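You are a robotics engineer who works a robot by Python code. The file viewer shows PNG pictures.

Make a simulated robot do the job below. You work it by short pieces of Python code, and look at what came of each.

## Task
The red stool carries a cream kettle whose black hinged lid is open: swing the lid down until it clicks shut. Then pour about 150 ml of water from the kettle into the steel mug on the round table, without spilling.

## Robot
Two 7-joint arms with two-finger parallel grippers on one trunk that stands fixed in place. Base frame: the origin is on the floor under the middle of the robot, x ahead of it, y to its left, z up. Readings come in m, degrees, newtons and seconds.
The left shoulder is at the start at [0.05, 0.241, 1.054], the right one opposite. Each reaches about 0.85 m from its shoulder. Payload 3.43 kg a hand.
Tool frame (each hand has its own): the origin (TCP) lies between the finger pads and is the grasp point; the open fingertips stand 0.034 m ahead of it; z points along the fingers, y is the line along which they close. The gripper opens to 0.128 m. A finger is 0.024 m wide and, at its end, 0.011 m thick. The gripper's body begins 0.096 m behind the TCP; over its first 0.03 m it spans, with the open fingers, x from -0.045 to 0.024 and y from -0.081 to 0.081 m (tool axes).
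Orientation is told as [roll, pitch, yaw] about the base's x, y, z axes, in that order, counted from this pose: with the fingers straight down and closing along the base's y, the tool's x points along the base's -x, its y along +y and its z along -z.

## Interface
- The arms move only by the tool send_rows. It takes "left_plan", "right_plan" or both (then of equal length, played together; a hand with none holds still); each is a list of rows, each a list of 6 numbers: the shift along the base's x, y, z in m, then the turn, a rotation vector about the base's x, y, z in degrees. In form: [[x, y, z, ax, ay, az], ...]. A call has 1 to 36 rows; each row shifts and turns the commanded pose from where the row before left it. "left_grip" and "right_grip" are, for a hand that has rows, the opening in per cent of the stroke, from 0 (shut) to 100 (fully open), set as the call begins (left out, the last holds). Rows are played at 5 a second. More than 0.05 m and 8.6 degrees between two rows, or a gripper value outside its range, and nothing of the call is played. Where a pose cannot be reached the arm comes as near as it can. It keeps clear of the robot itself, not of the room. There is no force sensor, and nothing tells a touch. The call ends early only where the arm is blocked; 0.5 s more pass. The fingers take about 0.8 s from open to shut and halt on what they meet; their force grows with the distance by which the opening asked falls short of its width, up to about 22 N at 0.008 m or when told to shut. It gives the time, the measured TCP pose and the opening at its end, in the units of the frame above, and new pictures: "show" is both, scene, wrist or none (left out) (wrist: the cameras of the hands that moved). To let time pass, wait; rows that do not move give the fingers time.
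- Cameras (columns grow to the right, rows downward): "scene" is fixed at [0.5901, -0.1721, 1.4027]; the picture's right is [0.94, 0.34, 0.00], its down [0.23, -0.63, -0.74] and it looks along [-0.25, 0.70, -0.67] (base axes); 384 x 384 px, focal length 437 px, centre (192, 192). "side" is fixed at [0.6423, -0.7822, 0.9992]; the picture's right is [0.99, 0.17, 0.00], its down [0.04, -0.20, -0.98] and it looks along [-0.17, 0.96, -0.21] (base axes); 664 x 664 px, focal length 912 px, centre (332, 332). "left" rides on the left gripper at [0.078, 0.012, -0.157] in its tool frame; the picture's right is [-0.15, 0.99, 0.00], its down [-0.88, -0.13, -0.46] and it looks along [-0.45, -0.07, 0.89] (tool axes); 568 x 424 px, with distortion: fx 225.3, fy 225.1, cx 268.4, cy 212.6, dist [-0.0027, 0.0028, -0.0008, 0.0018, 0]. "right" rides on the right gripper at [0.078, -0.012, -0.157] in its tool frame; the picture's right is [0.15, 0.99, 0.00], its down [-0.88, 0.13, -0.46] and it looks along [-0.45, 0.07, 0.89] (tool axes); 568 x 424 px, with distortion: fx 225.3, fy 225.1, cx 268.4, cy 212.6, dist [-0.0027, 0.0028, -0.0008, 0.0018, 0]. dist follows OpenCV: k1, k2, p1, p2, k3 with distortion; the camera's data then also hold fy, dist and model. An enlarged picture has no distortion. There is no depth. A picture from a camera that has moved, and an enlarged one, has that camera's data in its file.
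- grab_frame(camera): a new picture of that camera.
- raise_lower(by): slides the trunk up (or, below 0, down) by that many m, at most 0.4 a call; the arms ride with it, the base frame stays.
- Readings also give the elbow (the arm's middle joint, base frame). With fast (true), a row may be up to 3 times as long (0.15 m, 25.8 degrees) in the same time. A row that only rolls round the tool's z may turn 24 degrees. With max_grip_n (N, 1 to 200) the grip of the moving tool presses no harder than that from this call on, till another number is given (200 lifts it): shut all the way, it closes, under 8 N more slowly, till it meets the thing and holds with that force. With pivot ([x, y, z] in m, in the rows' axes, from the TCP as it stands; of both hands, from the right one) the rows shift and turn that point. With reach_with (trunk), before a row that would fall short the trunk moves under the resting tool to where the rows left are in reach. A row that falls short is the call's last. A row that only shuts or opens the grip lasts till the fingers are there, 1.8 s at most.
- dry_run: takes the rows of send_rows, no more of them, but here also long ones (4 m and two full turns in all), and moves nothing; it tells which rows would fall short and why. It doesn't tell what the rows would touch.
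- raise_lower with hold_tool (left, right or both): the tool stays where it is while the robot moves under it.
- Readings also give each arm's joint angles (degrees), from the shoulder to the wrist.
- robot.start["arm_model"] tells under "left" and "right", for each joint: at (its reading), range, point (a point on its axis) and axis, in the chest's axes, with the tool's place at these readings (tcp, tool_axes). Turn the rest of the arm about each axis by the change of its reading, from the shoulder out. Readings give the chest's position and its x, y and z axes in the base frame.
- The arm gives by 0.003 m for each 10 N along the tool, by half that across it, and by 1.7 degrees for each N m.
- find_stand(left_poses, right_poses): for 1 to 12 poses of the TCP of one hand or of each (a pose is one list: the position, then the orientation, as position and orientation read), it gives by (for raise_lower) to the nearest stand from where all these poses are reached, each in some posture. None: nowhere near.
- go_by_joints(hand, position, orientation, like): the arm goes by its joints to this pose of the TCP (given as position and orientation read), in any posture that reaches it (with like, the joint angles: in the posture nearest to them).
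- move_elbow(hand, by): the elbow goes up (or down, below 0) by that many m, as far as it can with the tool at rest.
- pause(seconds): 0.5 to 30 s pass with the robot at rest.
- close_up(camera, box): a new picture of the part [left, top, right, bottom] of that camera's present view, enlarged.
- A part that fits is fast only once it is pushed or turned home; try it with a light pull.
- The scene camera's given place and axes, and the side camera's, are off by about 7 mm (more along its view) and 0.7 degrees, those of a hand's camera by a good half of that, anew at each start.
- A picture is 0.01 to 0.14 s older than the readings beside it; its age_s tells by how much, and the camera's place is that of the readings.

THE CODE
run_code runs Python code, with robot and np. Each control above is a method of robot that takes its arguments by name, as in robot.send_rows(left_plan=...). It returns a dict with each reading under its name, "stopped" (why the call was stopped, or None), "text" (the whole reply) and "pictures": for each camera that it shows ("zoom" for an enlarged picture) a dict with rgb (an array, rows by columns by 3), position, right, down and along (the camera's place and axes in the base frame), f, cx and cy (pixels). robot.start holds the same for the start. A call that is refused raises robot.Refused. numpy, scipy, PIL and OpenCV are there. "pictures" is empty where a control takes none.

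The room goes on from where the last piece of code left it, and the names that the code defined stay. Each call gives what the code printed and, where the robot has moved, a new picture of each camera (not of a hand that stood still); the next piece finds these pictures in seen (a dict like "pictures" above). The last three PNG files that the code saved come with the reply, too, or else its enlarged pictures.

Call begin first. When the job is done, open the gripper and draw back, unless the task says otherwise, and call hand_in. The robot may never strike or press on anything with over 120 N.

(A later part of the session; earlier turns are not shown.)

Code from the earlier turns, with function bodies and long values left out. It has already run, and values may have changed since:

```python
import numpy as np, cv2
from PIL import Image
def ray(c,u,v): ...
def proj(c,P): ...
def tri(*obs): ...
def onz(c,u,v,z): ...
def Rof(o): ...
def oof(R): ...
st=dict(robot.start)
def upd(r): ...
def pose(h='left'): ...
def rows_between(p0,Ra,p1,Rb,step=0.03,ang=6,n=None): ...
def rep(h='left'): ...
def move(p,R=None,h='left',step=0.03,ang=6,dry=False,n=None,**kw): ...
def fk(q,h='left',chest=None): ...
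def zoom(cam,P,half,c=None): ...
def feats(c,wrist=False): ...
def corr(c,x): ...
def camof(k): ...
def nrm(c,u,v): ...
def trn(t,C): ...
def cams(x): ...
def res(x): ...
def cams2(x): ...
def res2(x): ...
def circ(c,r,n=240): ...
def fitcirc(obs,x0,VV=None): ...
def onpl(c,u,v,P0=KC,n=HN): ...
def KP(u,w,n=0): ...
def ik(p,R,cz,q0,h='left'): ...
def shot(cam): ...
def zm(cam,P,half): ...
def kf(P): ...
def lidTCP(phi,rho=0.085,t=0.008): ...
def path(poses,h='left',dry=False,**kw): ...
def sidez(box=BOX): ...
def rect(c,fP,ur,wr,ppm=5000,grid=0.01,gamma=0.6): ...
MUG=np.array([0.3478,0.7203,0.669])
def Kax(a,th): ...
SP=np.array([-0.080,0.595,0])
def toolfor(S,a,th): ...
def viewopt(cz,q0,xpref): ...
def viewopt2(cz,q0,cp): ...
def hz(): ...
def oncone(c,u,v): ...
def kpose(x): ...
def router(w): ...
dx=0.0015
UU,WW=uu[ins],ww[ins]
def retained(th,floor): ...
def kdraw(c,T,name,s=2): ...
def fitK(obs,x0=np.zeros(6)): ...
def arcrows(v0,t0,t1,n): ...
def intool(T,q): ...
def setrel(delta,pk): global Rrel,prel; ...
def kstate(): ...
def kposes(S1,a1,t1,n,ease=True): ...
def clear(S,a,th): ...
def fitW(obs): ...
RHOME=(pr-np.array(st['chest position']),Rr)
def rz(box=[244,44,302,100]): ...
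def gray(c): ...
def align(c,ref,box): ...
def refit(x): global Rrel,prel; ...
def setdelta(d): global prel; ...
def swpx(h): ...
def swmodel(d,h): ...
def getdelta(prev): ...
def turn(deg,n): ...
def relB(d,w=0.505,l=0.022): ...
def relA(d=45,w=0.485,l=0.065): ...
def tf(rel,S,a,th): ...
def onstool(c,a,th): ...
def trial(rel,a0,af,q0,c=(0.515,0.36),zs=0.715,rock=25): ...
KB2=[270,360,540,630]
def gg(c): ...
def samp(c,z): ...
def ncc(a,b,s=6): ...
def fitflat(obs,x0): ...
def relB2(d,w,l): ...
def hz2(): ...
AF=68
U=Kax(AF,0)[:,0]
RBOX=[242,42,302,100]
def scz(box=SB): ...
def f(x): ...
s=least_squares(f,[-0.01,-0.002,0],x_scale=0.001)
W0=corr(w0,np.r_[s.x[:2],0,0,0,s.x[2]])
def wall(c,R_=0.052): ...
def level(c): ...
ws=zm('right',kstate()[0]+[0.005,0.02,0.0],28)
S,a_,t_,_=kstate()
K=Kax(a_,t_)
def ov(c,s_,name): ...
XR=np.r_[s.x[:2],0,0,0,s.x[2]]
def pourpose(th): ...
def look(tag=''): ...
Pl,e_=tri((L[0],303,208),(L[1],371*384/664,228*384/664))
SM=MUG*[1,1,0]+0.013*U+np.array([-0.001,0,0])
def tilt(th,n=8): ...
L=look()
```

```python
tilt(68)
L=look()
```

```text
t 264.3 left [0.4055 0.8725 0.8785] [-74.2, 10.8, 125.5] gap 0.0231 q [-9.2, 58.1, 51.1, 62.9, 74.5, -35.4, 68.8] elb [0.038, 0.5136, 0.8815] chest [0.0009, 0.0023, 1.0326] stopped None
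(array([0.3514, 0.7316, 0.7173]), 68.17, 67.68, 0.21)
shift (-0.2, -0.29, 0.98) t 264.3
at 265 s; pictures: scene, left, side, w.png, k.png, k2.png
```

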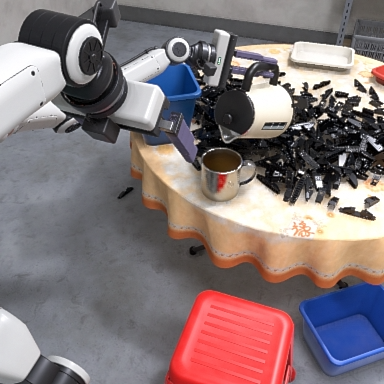

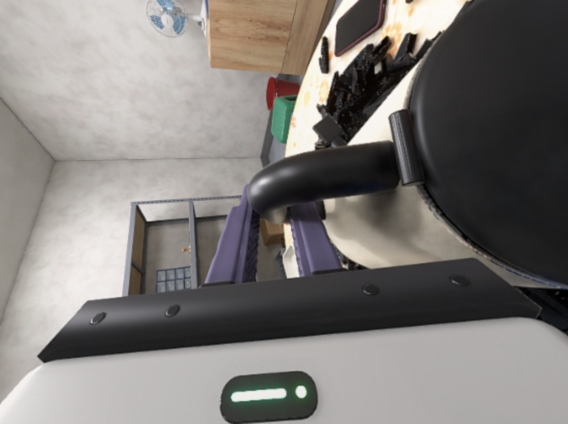

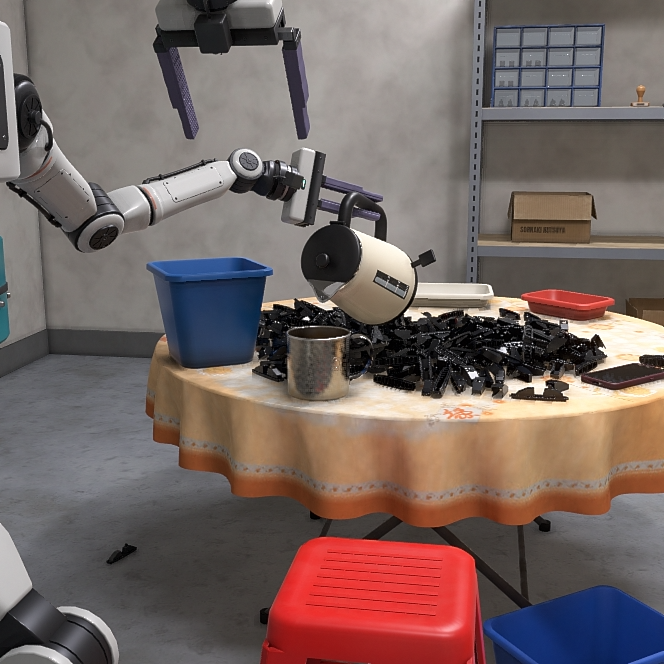

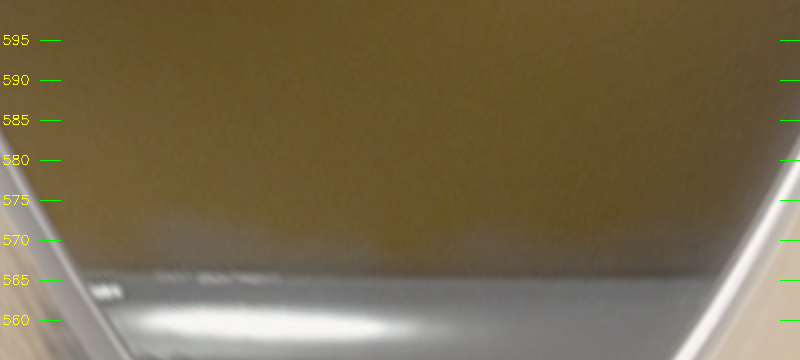

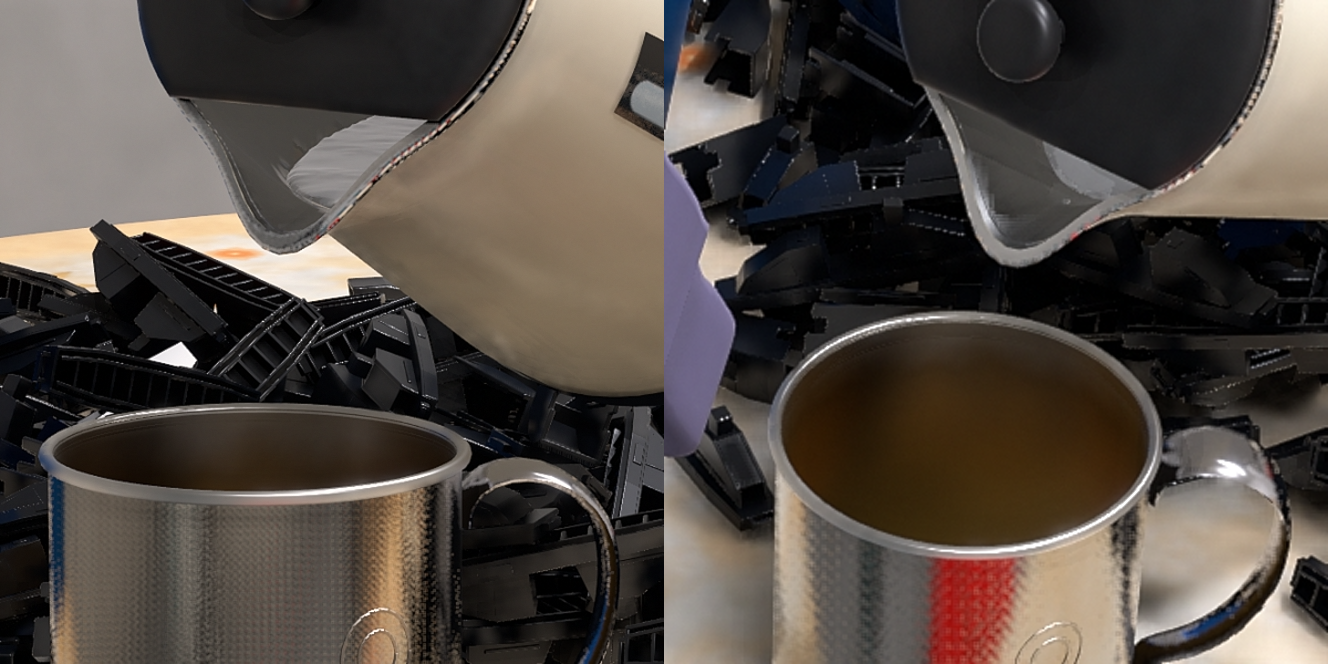

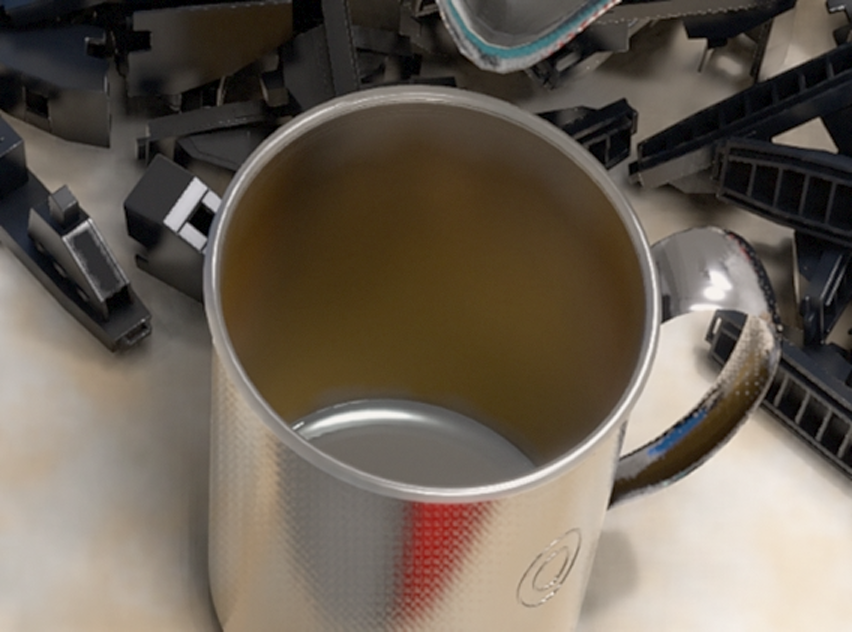

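```python
tilt(69.7)
L=look()
```

```text
t 267.0 left [0.404  0.8677 0.8742] [-75.9, 9.7, 125.2] gap 0.0231 q [-10.1, 55.7, 52.3, 65.5, 73.8, -33.7, 67.5] elb [0.0317, 0.5053, 0.8716] chest [0.0009, 0.0024, 1.0326] stopped None
(array([0.352 , 0.7322, 0.7079]), 68.16, 69.68, 0.19)
shift (-0.11, -0.23, 0.98) t 267.0
at 269 s; pictures: scene, left, side, w.png, k.png, k2.png
```

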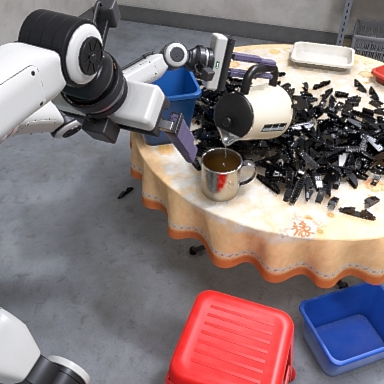

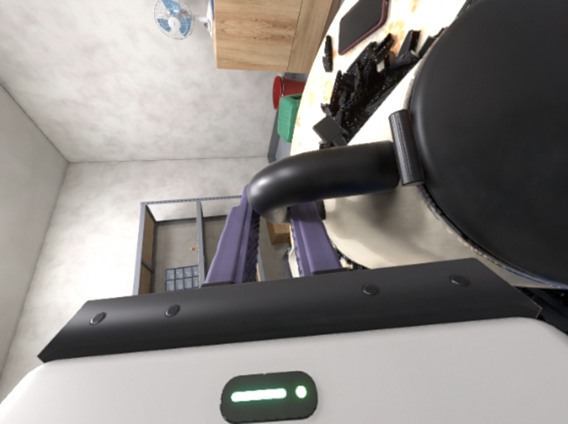

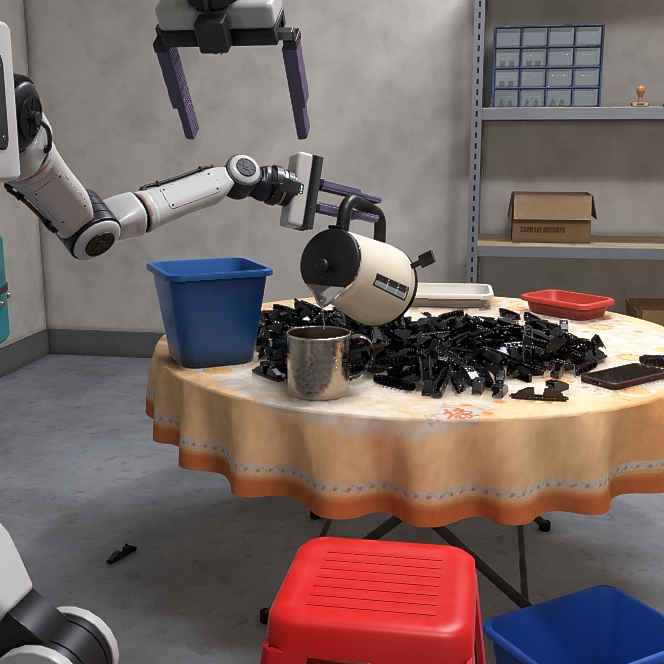

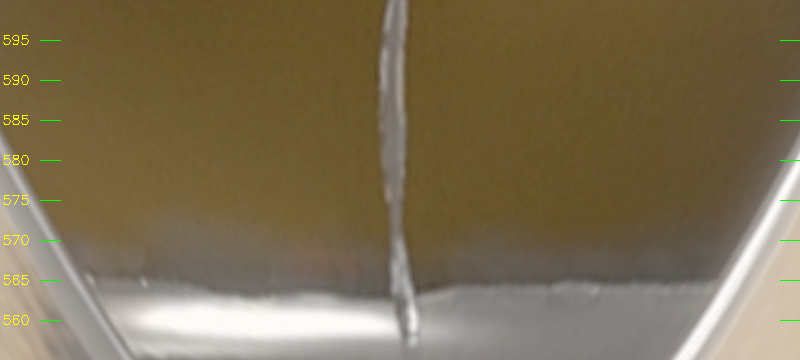

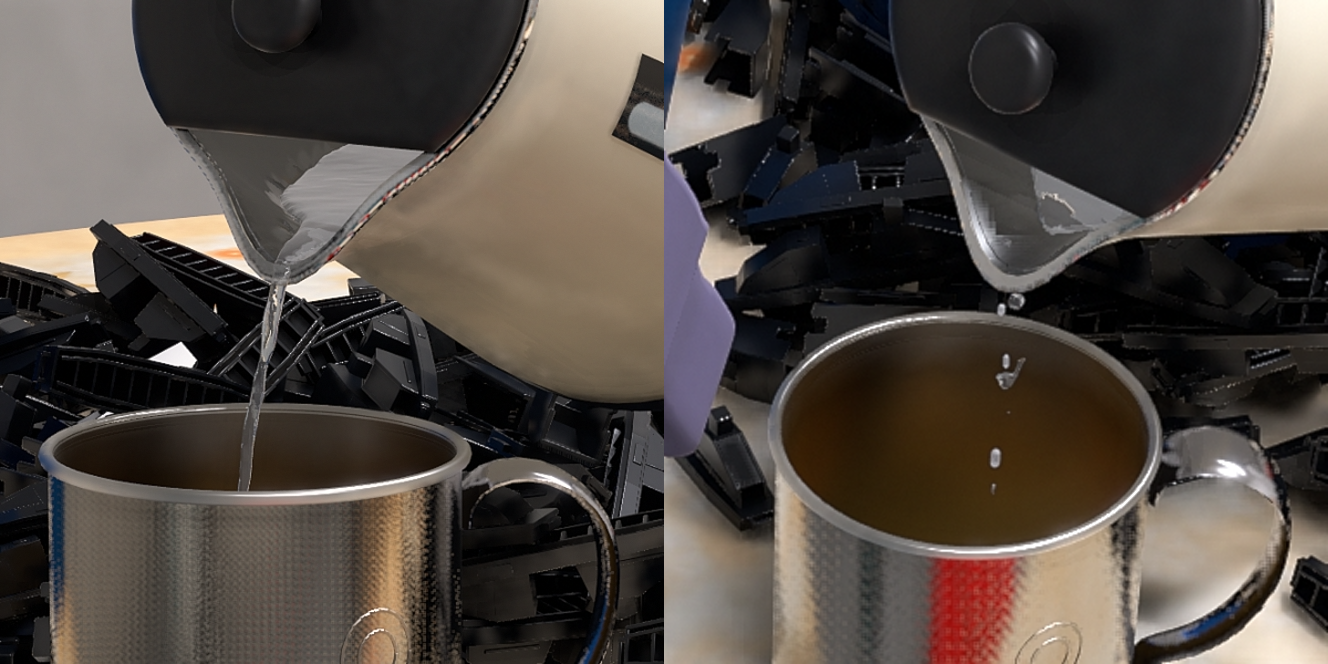

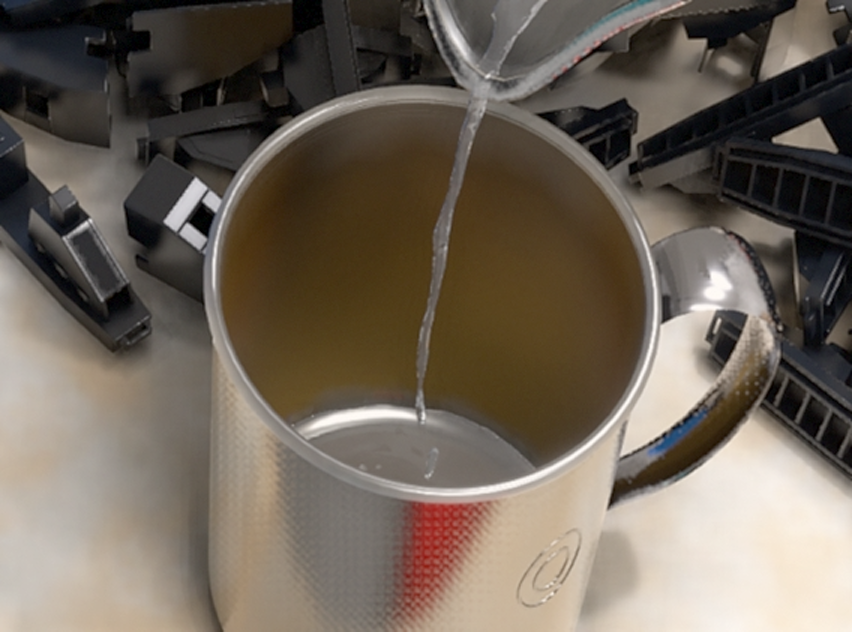

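```python
tilt(71.3,6)
m_=sidez([280,265,380,365])
r=upd(robot.pause(seconds=6))
L=look();print(kstate())
Image.fromarray(np.hstack([m_['rgb'],L[0]['rgb']])).save('k.png')
```

```text
t 274.9 left [0.4025 0.8627 0.8753] [-77.0, 8.4, 124.5] gap 0.0231 q [-10.6, 54.6, 52.8, 67.0, 74.0, -33.0, 65.8] elb [0.0305, 0.5048, 0.8682] chest [0.0009, 0.0022, 1.0326] stopped None
(array([0.3497, 0.7326, 0.7049]), 67.64, 71.3, -0.31)
shift (-0.11, -0.13, 0.99) t 281.5
(array([0.3496, 0.7327, 0.7049]), 67.54, 71.3, -0.31)
at 283 s; pictures: scene, left, side, w.png, k2.png, k.png
```

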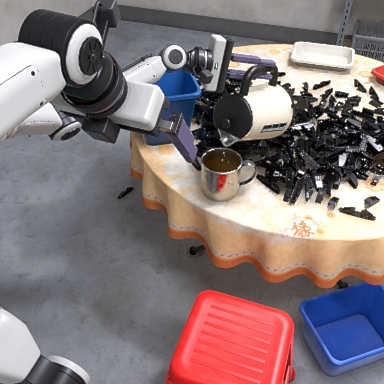

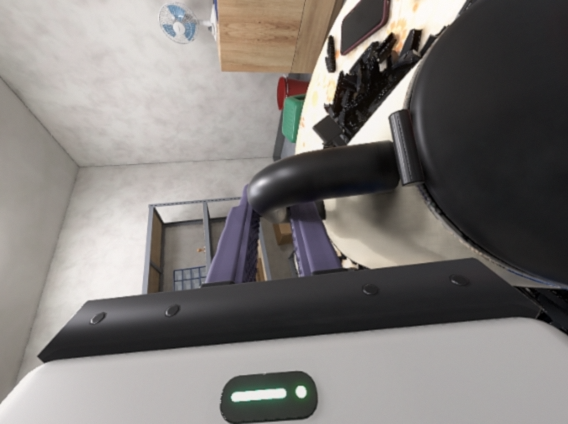

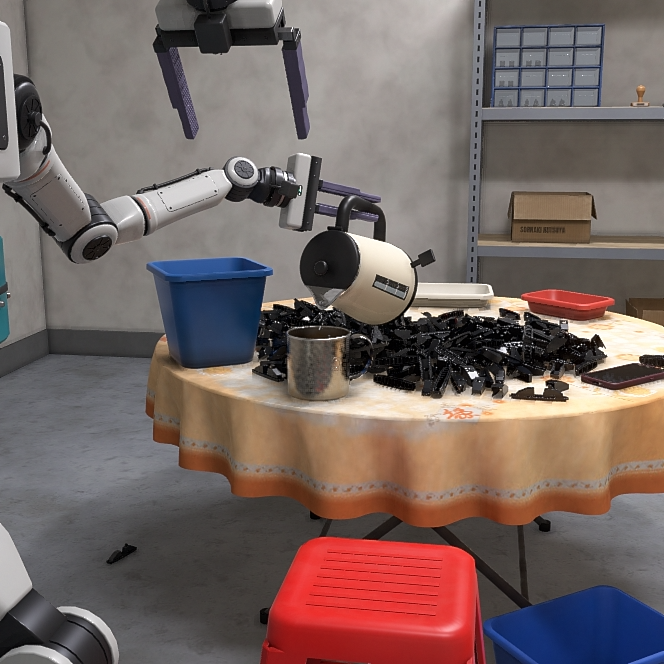

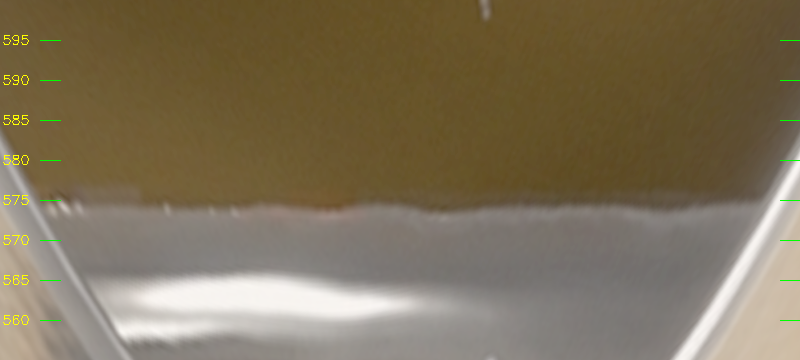

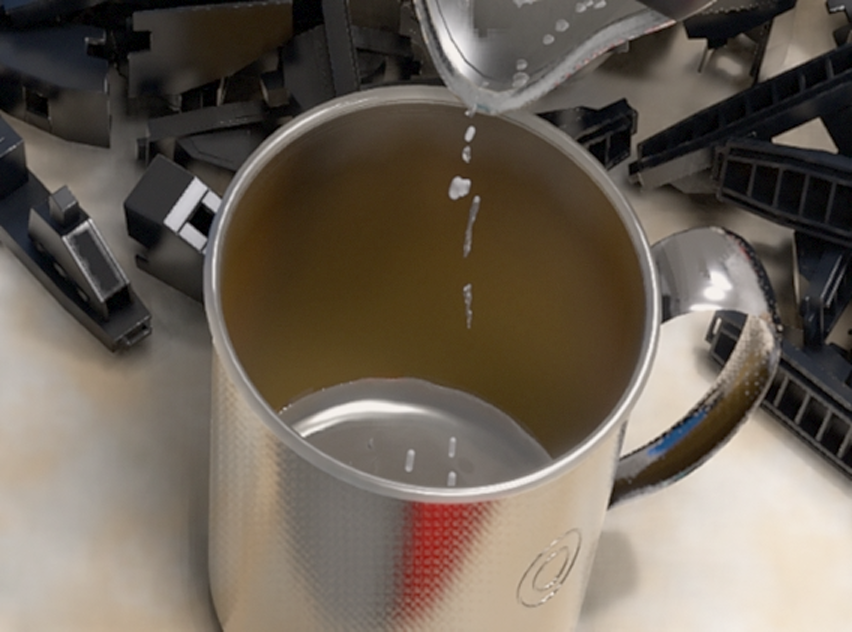

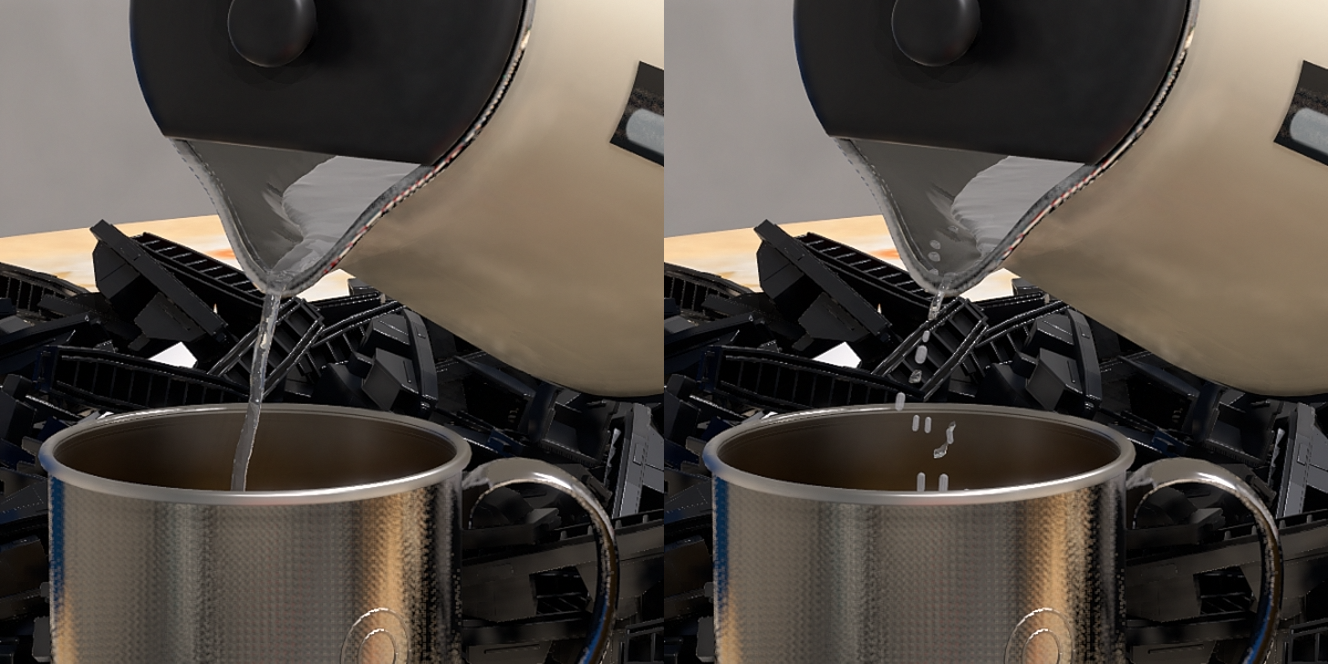

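```python
def lev(d):
    v=MUG-d['position'];a0=np.arctan2(v[1],v[0]);R_=0.052
    im=rect(d,lambda U,W:np.c_[MUG[0]+R_*np.cos(a0-U/R_),MUG[1]+R_*np.sin(a0-U/R_),W],(-0.035,0.035),(0.56,0.60),8000,grid=0,gamma=1).astype(np.float32)
    s_=cv2.GaussianBlur(im[...,2]/(im[...,0]+5),(0,0),2);ys=[]
    for i in range(0,s_.shape[1],4):
        c=s_[:,i];thr=0.5*(np.median(c[:80])+1.0);k=np.argmax((c>thr)&(np.roll(c,-10)>thr)&(np.roll(c,-20)>thr));ys.append(600-k/8)
    return round(float(np.median(ys)),2),round(float(np.std(ys)),2)
print('empty',lev(W0),'prev',lev(L[2]))
def nudge(deg,n=5):
    p,R=pose();S,a_,t_,_=kstate();N=Kax(a_,0)[:,2]
    r=upd(robot.send_rows(left_plan=[list(map(float,np.r_[0,0,0,N*deg/n]))]*n,pivot=list(map(float,S-p))));print(st['time'],kstate(),st['left_finger_gap'])
print('before',lev(level(rz(RBOX))[1]))
nudge(1.0)
for i in range(3):
    r=upd(robot.pause(seconds=2));print(st['time'],lev(level(rz(RBOX))[1]))
L=look();print(lev(L[2]))
```

```text
empty (565.88, 0.75) prev (574.0, 0.3)
before (574.5, 3.07)
289.6 (array([0.3507, 0.731 , 0.7041]), 67.67, 72.21, -0.07) 0.0231
291.8 (576.12, 1.02)
294.5 (578.0, 2.91)
297.3 (577.25, 0.29)
shift (-0.06, -0.09, 0.99) t 297.3
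(577.88, 0.46)
at 299 s; pictures: scene, left, side, w.png, k.png, k2.png
```

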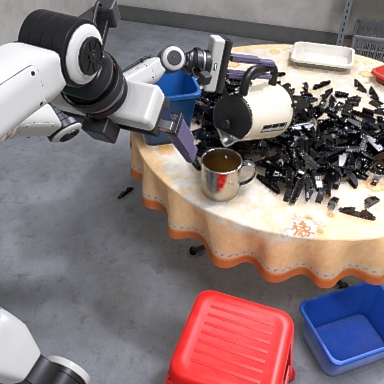

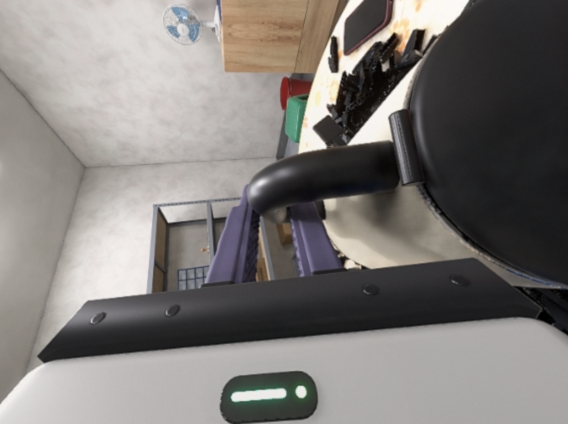

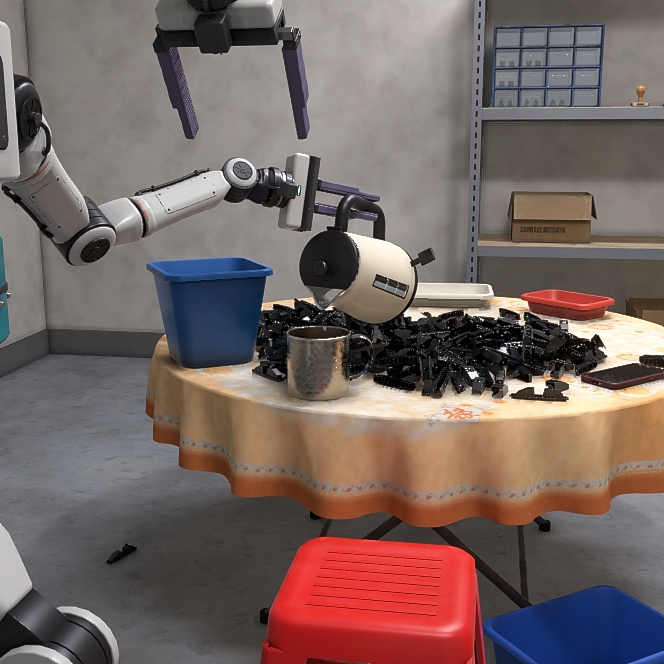

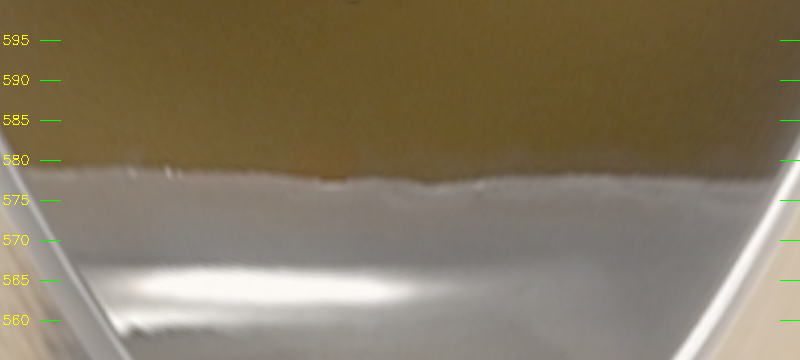

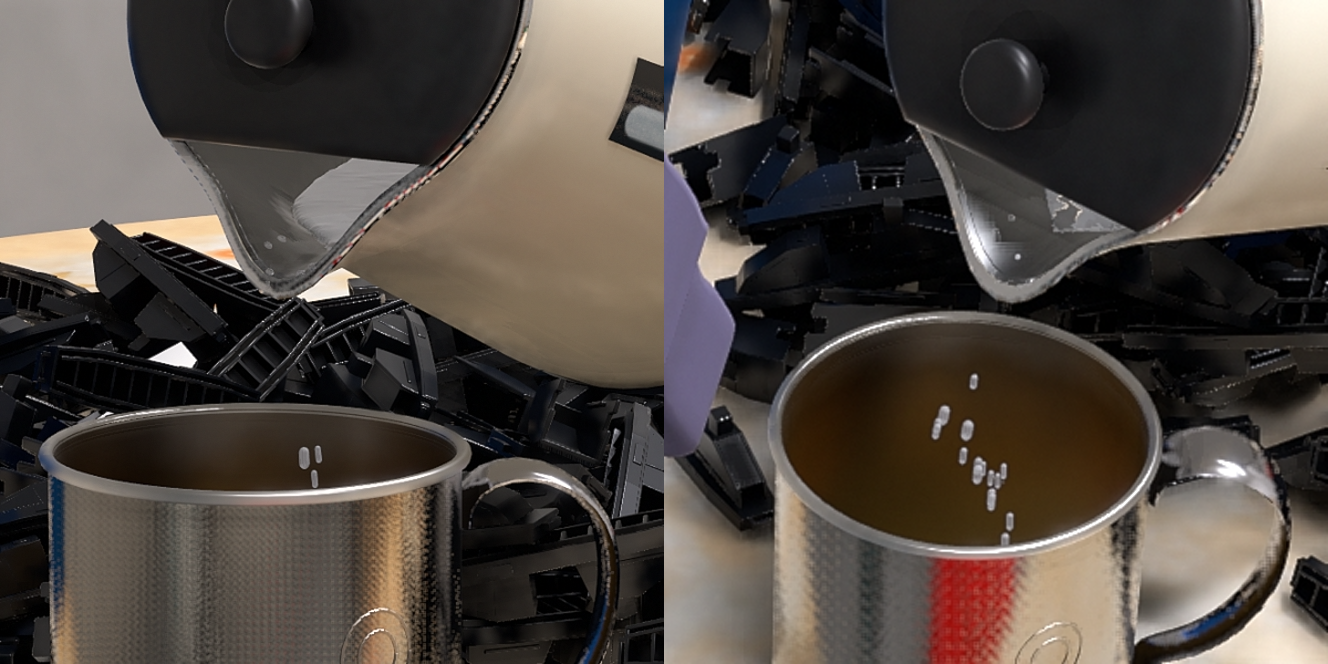

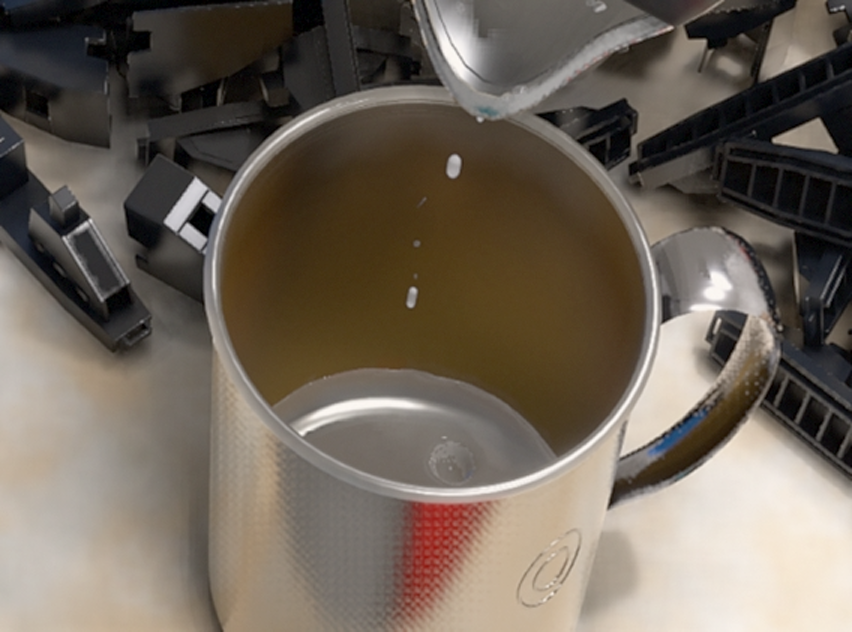

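```python
nudge(0.65,4)
hist=[]
for i in range(8):
    r=upd(robot.pause(seconds=0.8));v=lev(level(rz(RBOX))[1]);hist.append(v[0]);print(st['time'],v)
    if len(hist)>=2 and np.mean(hist[-2:])>=579.9:break
nudge(-4,8)
r=upd(robot.pause(seconds=6))
for i in range(3):
    r=upd(robot.pause(seconds=1));print(lev(level(rz(RBOX))[1]))
L=look();print(lev(L[2]))
```

```text
304.8 (array([0.3519, 0.7328, 0.7017]), 67.73, 72.81, -0.27) 0.0231
306.0 (580.38, 2.27)
307.6 (580.75, 3.06)
310.3 (array([0.3508, 0.7329, 0.7047]), 67.63, 69.07, -0.32) 0.0231
(580.12, 0.3)
(580.12, 0.31)
(580.12, 0.31)
shift (-0.03, -0.06, 0.98) t 319.6
(580.12, 0.31)
at 320 s; pictures: scene, left, side, w.png, k.png, k2.png
```

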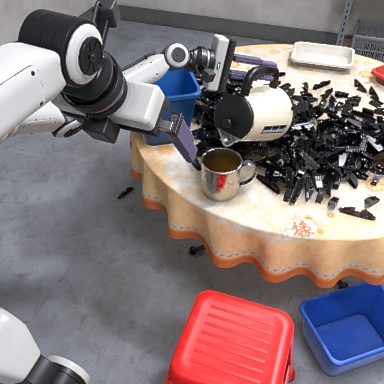

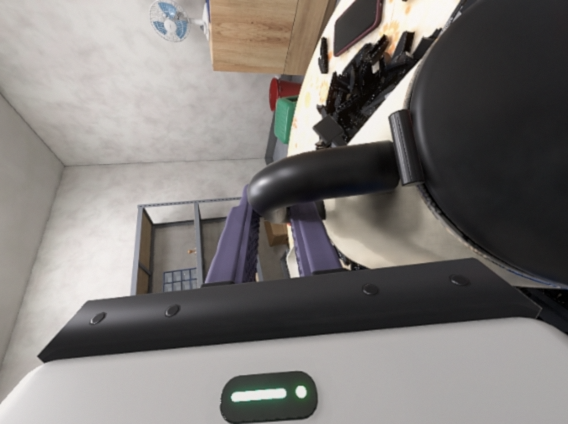

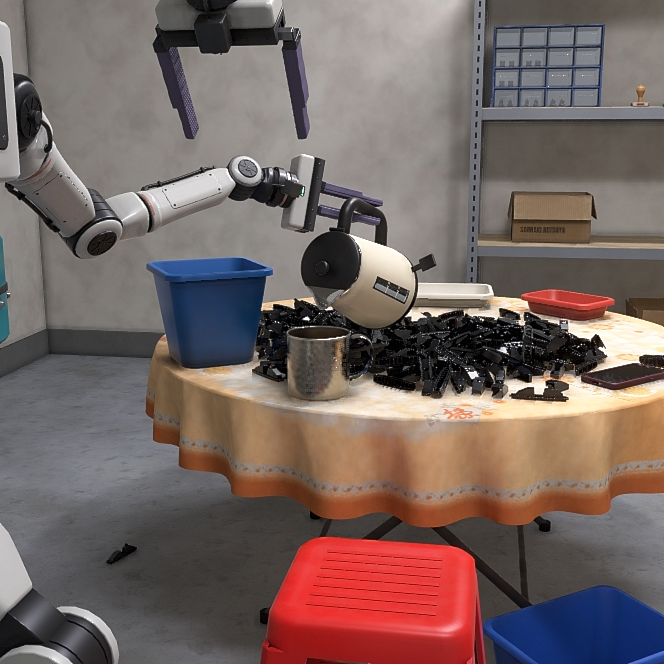

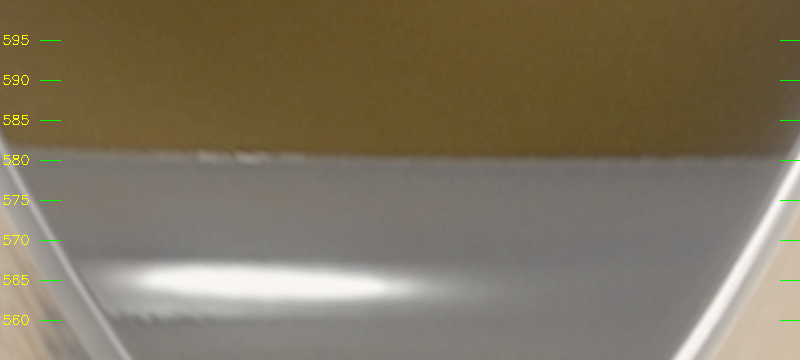

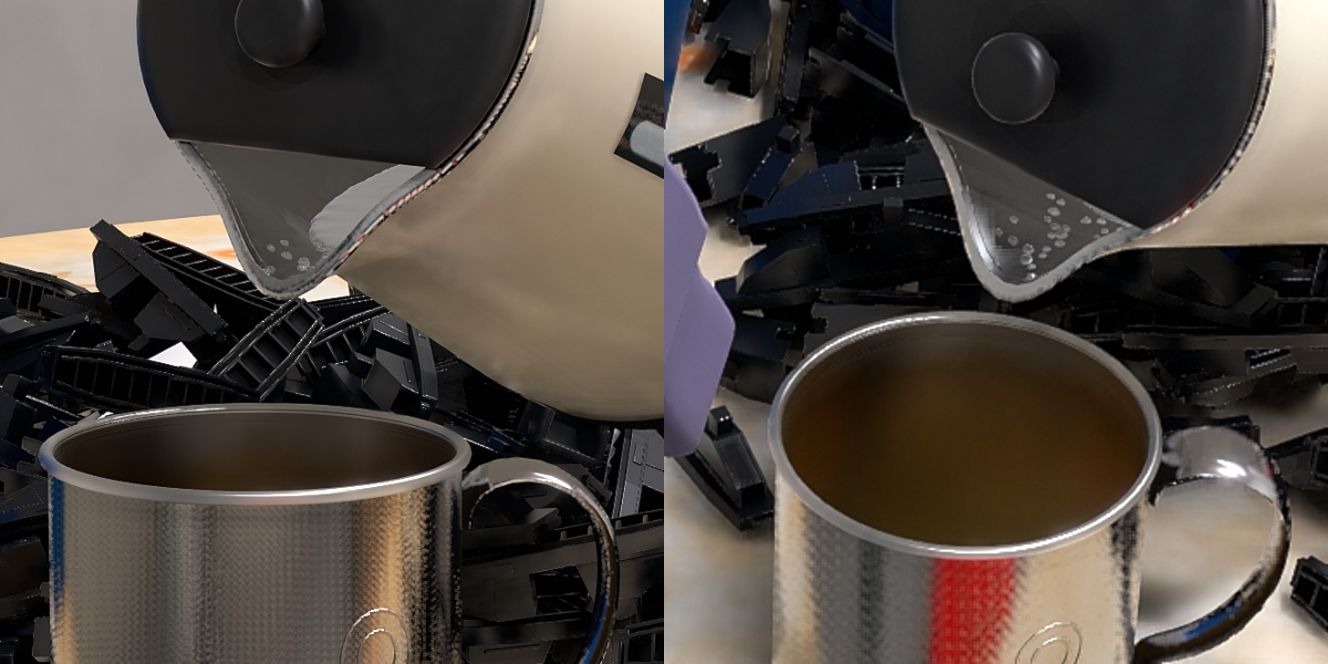

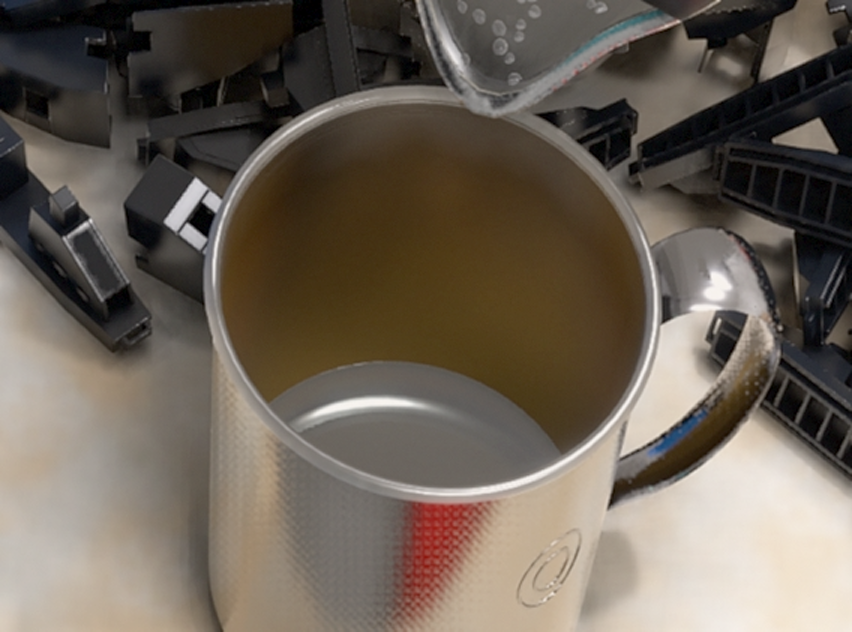

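```python
path(kposes(SM+[0,0,0.758],AF,57,20));print(kstate())
L=look();print(lev(L[2]))
r=move(RHOME[0]+np.array(st['chest position']),RHOME[1],h='right',step=0.02,ang=5)
path(kposes((0.352,0.70,0.80),AF,52,14));print(kstate())
path(kposes((0.352,0.61,0.828),AF,50,18));print(kstate())
path(kposes((0.37,0.46,0.828),62,48,22));print(kstate())
path(kposes((0.40,0.33,0.78),56,45,22));print(kstate())
```

```text
t 323.9 left [0.4163 0.8981 0.8877] [-64.6, 16.2, 127.6] gap 0.0231 q [4.3, 70.2, 36.6, 45.3, 80.7, -43.5, 70.4] elb [0.0723, 0.537, 0.9403] chest [0.0009, 0.0023, 1.0326] stopped None
(array([0.3509, 0.7322, 0.7576]), 68.03, 56.9, -0.09)
shift (0.07, -0.07, 0.99) t 323.9
(580.12, 0.32)
t 329.1 right [0.3717 0.0144 0.9204] [0.0, 0.3, 0.0] gap 0.128 q [112.3, 12.0, -90.9, 98.3, -67.7, 90.4, -93.7] elb [0.3347, -0.286, 1.1475] chest [0.0009, 0.0022, 1.0328] stopped None
t 333.0 left [0.4223 0.8758 0.9126] [-60.2, 18.6, 129.0] gap 0.0231 q [-2.0, 73.3, 39.7, 52.2, 77.2, -49.1, 84.0] elb [0.0619, 0.5421, 0.954] chest [0.0009, 0.0023, 1.0291] stopped None
(array([0.3533, 0.7002, 0.798 ]), 68.11, 52.07, -0.09)
t 336.9 left [0.419  0.7903 0.9367] [-58.4, 20.0, 129.6] gap 0.0231 q [-13.4, 63.8, 55.6, 81.1, 60.8, -60.9, 105.4] elb [0.0332, 0.5238, 0.9078] chest [0.0006, 0.0004, 1.0304] stopped None
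(array([0.3492, 0.6105, 0.8293]), 68.12, 49.9, 0.32)
t 341.6 left [0.4638 0.634  0.929 ] [-56.3, 20.7, 124.1] gap 0.0231 q [-15.9, 60.0, 47.8, 108.2, 52.9, -67.1, 128.0] elb [0.0222, 0.5186, 0.8929] chest [0.0013, 0.0002, 1.0312] stopped None
(array([0.3726, 0.4598, 0.8286]), 61.89, 47.84, 0.0)
t 346.8 left [0.5111 0.499  0.8701] [-53.6, 21.9, 119.4] gap 0.0231 q [-8.9, 62.1, 22.0, 119.7, 40.6, -64.0, 149.5] elb [0.0472, 0.5187, 0.8878] chest [0.0014, 0.0, 1.0307] stopped None
(array([0.4004, 0.3309, 0.7794]), 56.21, 45.05, -0.08)
at 347 s; pictures: scene, right, left, side, w.png, k.png, k2.png
```

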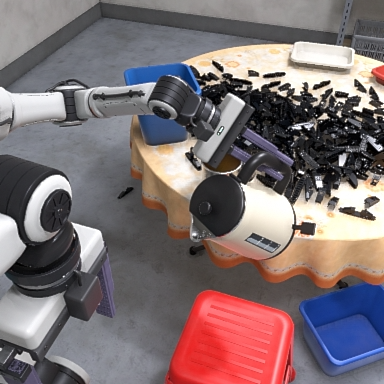

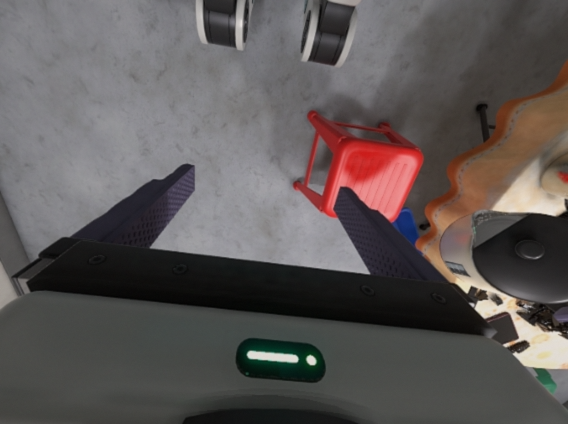

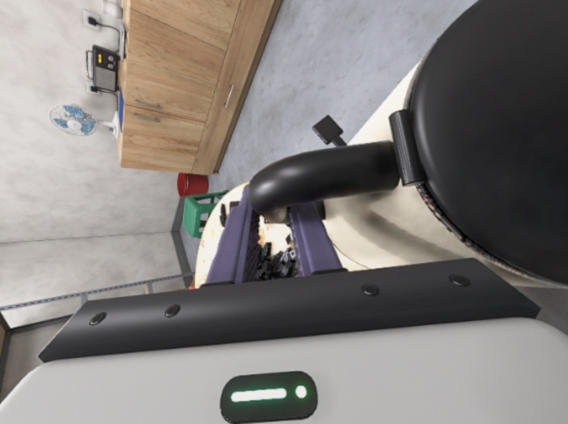

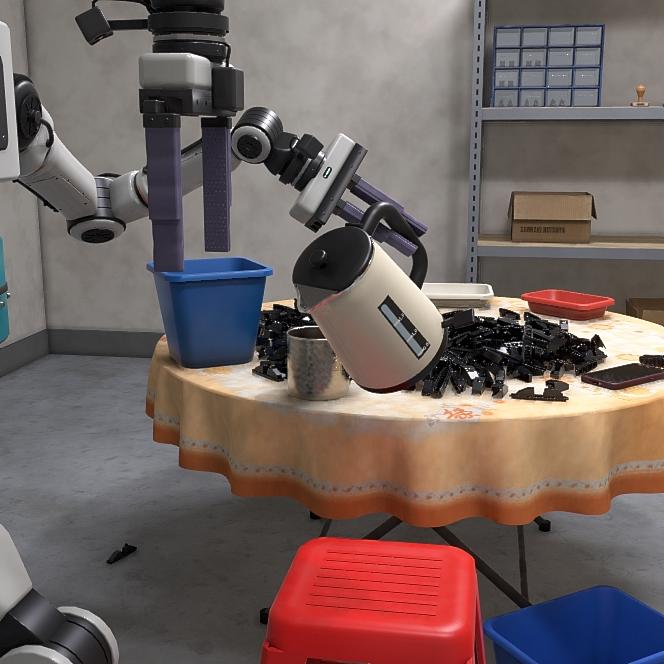

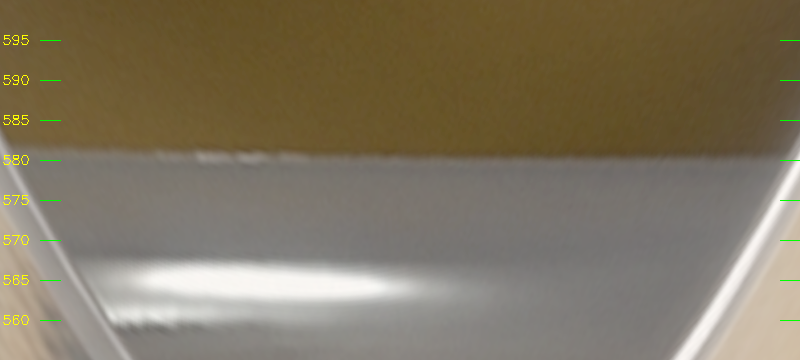

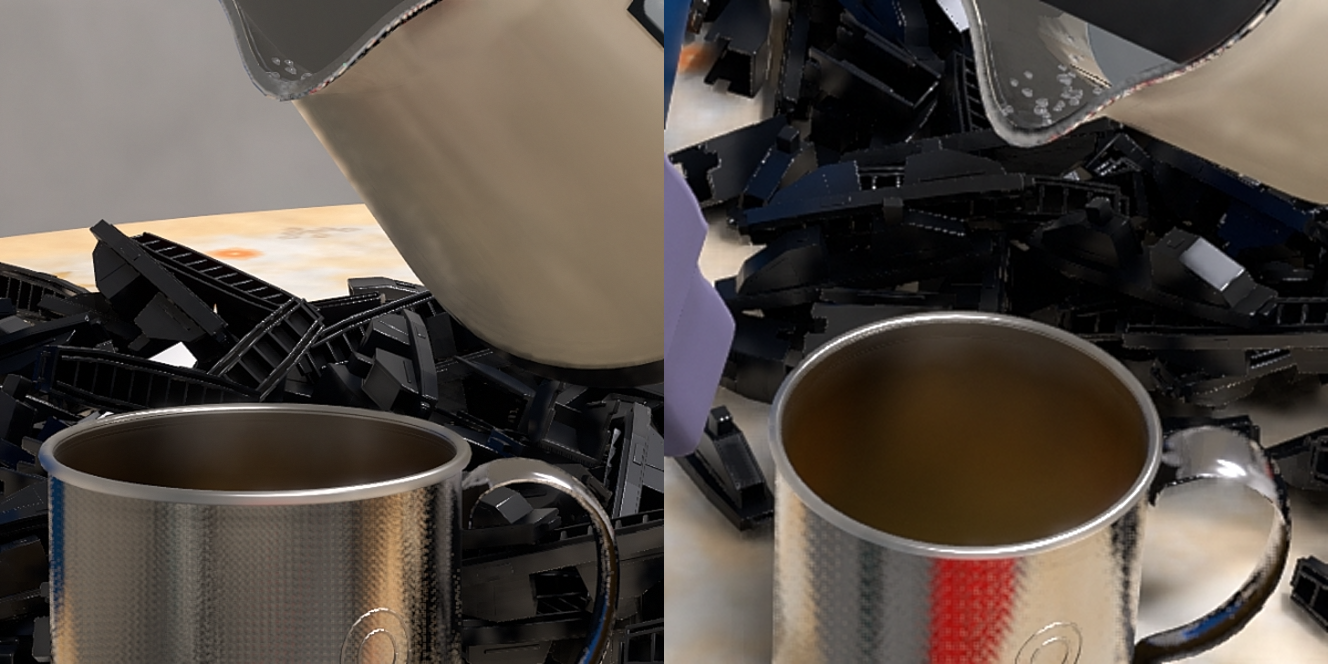

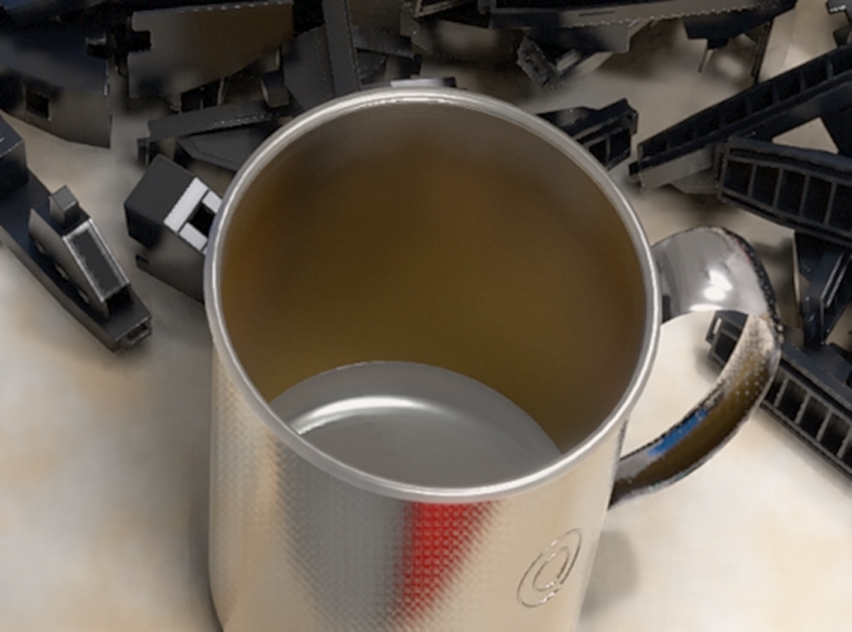

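```python
C2=(0.521,0.370);A2=55
S2=onstool(C2,A2,34);print(S2)
r=upd(robot.raise_lower(by=-0.07,hold_tool='left'));rep()
ps=kposes(S2+[0,0.01,0.12],A2,40,22);rr=path(ps,dry=True)
if 'every row' in rr['text']:
    path(ps);print(kstate())
    r=upd(robot.raise_lower(by=-0.07,hold_tool='left'));rep()
    ps=kposes(S2+[0,0,0.025],A2,34,20);rr=path(ps,dry=True)
    if 'every row' in rr['text']: path(ps);print(kstate())
m4=sidez(KB2);n4=zm('scene',[0.48,0.33,0.52],72)
Image.fromarray(m4['rgb']).save('k.png');Image.fromarray(cv2.resize(n4['rgb'],None,fx=2,fy=2,interpolation=cv2.INTER_CUBIC)).save('k2.png')
```

```text
[0.41392407 0.21707972 0.55993844]
t 348.5 left [0.5101 0.4979 0.8708] [-54.0, 21.8, 119.3] gap 0.0231 q [-2.9, 70.3, 24.1, 119.8, 49.3, -70.0, 151.0] elb [0.0622, 0.5342, 0.865] chest [0.0013, 0.0015, 0.962] stopped None
every row is in reach
t 353.3 left [0.5316 0.3986 0.7528] [-48.2, 24.0, 120.1] gap 0.0231 q [8.8, 43.7, 2.6, 122.6, 25.9, -77.1, 150.0] elb [0.1069, 0.4578, 0.7455] chest [0.0014, 0.0013, 0.9622] stopped None
(array([0.4121, 0.2273, 0.6814]), 54.78, 39.66, -0.35)
t 355.1 left [0.5319 0.3988 0.7533] [-48.5, 24.4, 119.9] gap 0.0231 q [20.3, 47.2, 2.5, 124.1, 32.9, -87.5, 150.4] elb [0.1405, 0.4668, 0.7051] chest [-0.0004, 0.0001, 0.8923] stopped None
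every row is in reach
t 359.3 left [0.5367 0.3931 0.6349] [-42.4, 26.4, 122.8] gap 0.0231 q [7.1, 40.6, 1.8, 117.4, 27.2, -73.6, 149.4] elb [0.0979, 0.4436, 0.6621] chest [0.0009, 0.0003, 0.8931] stopped None
(array([0.4145, 0.2162, 0.5848]), 54.98, 33.89, -0.24)
at 359 s; pictures: scene, right, left, side, k.png, k2.png
```

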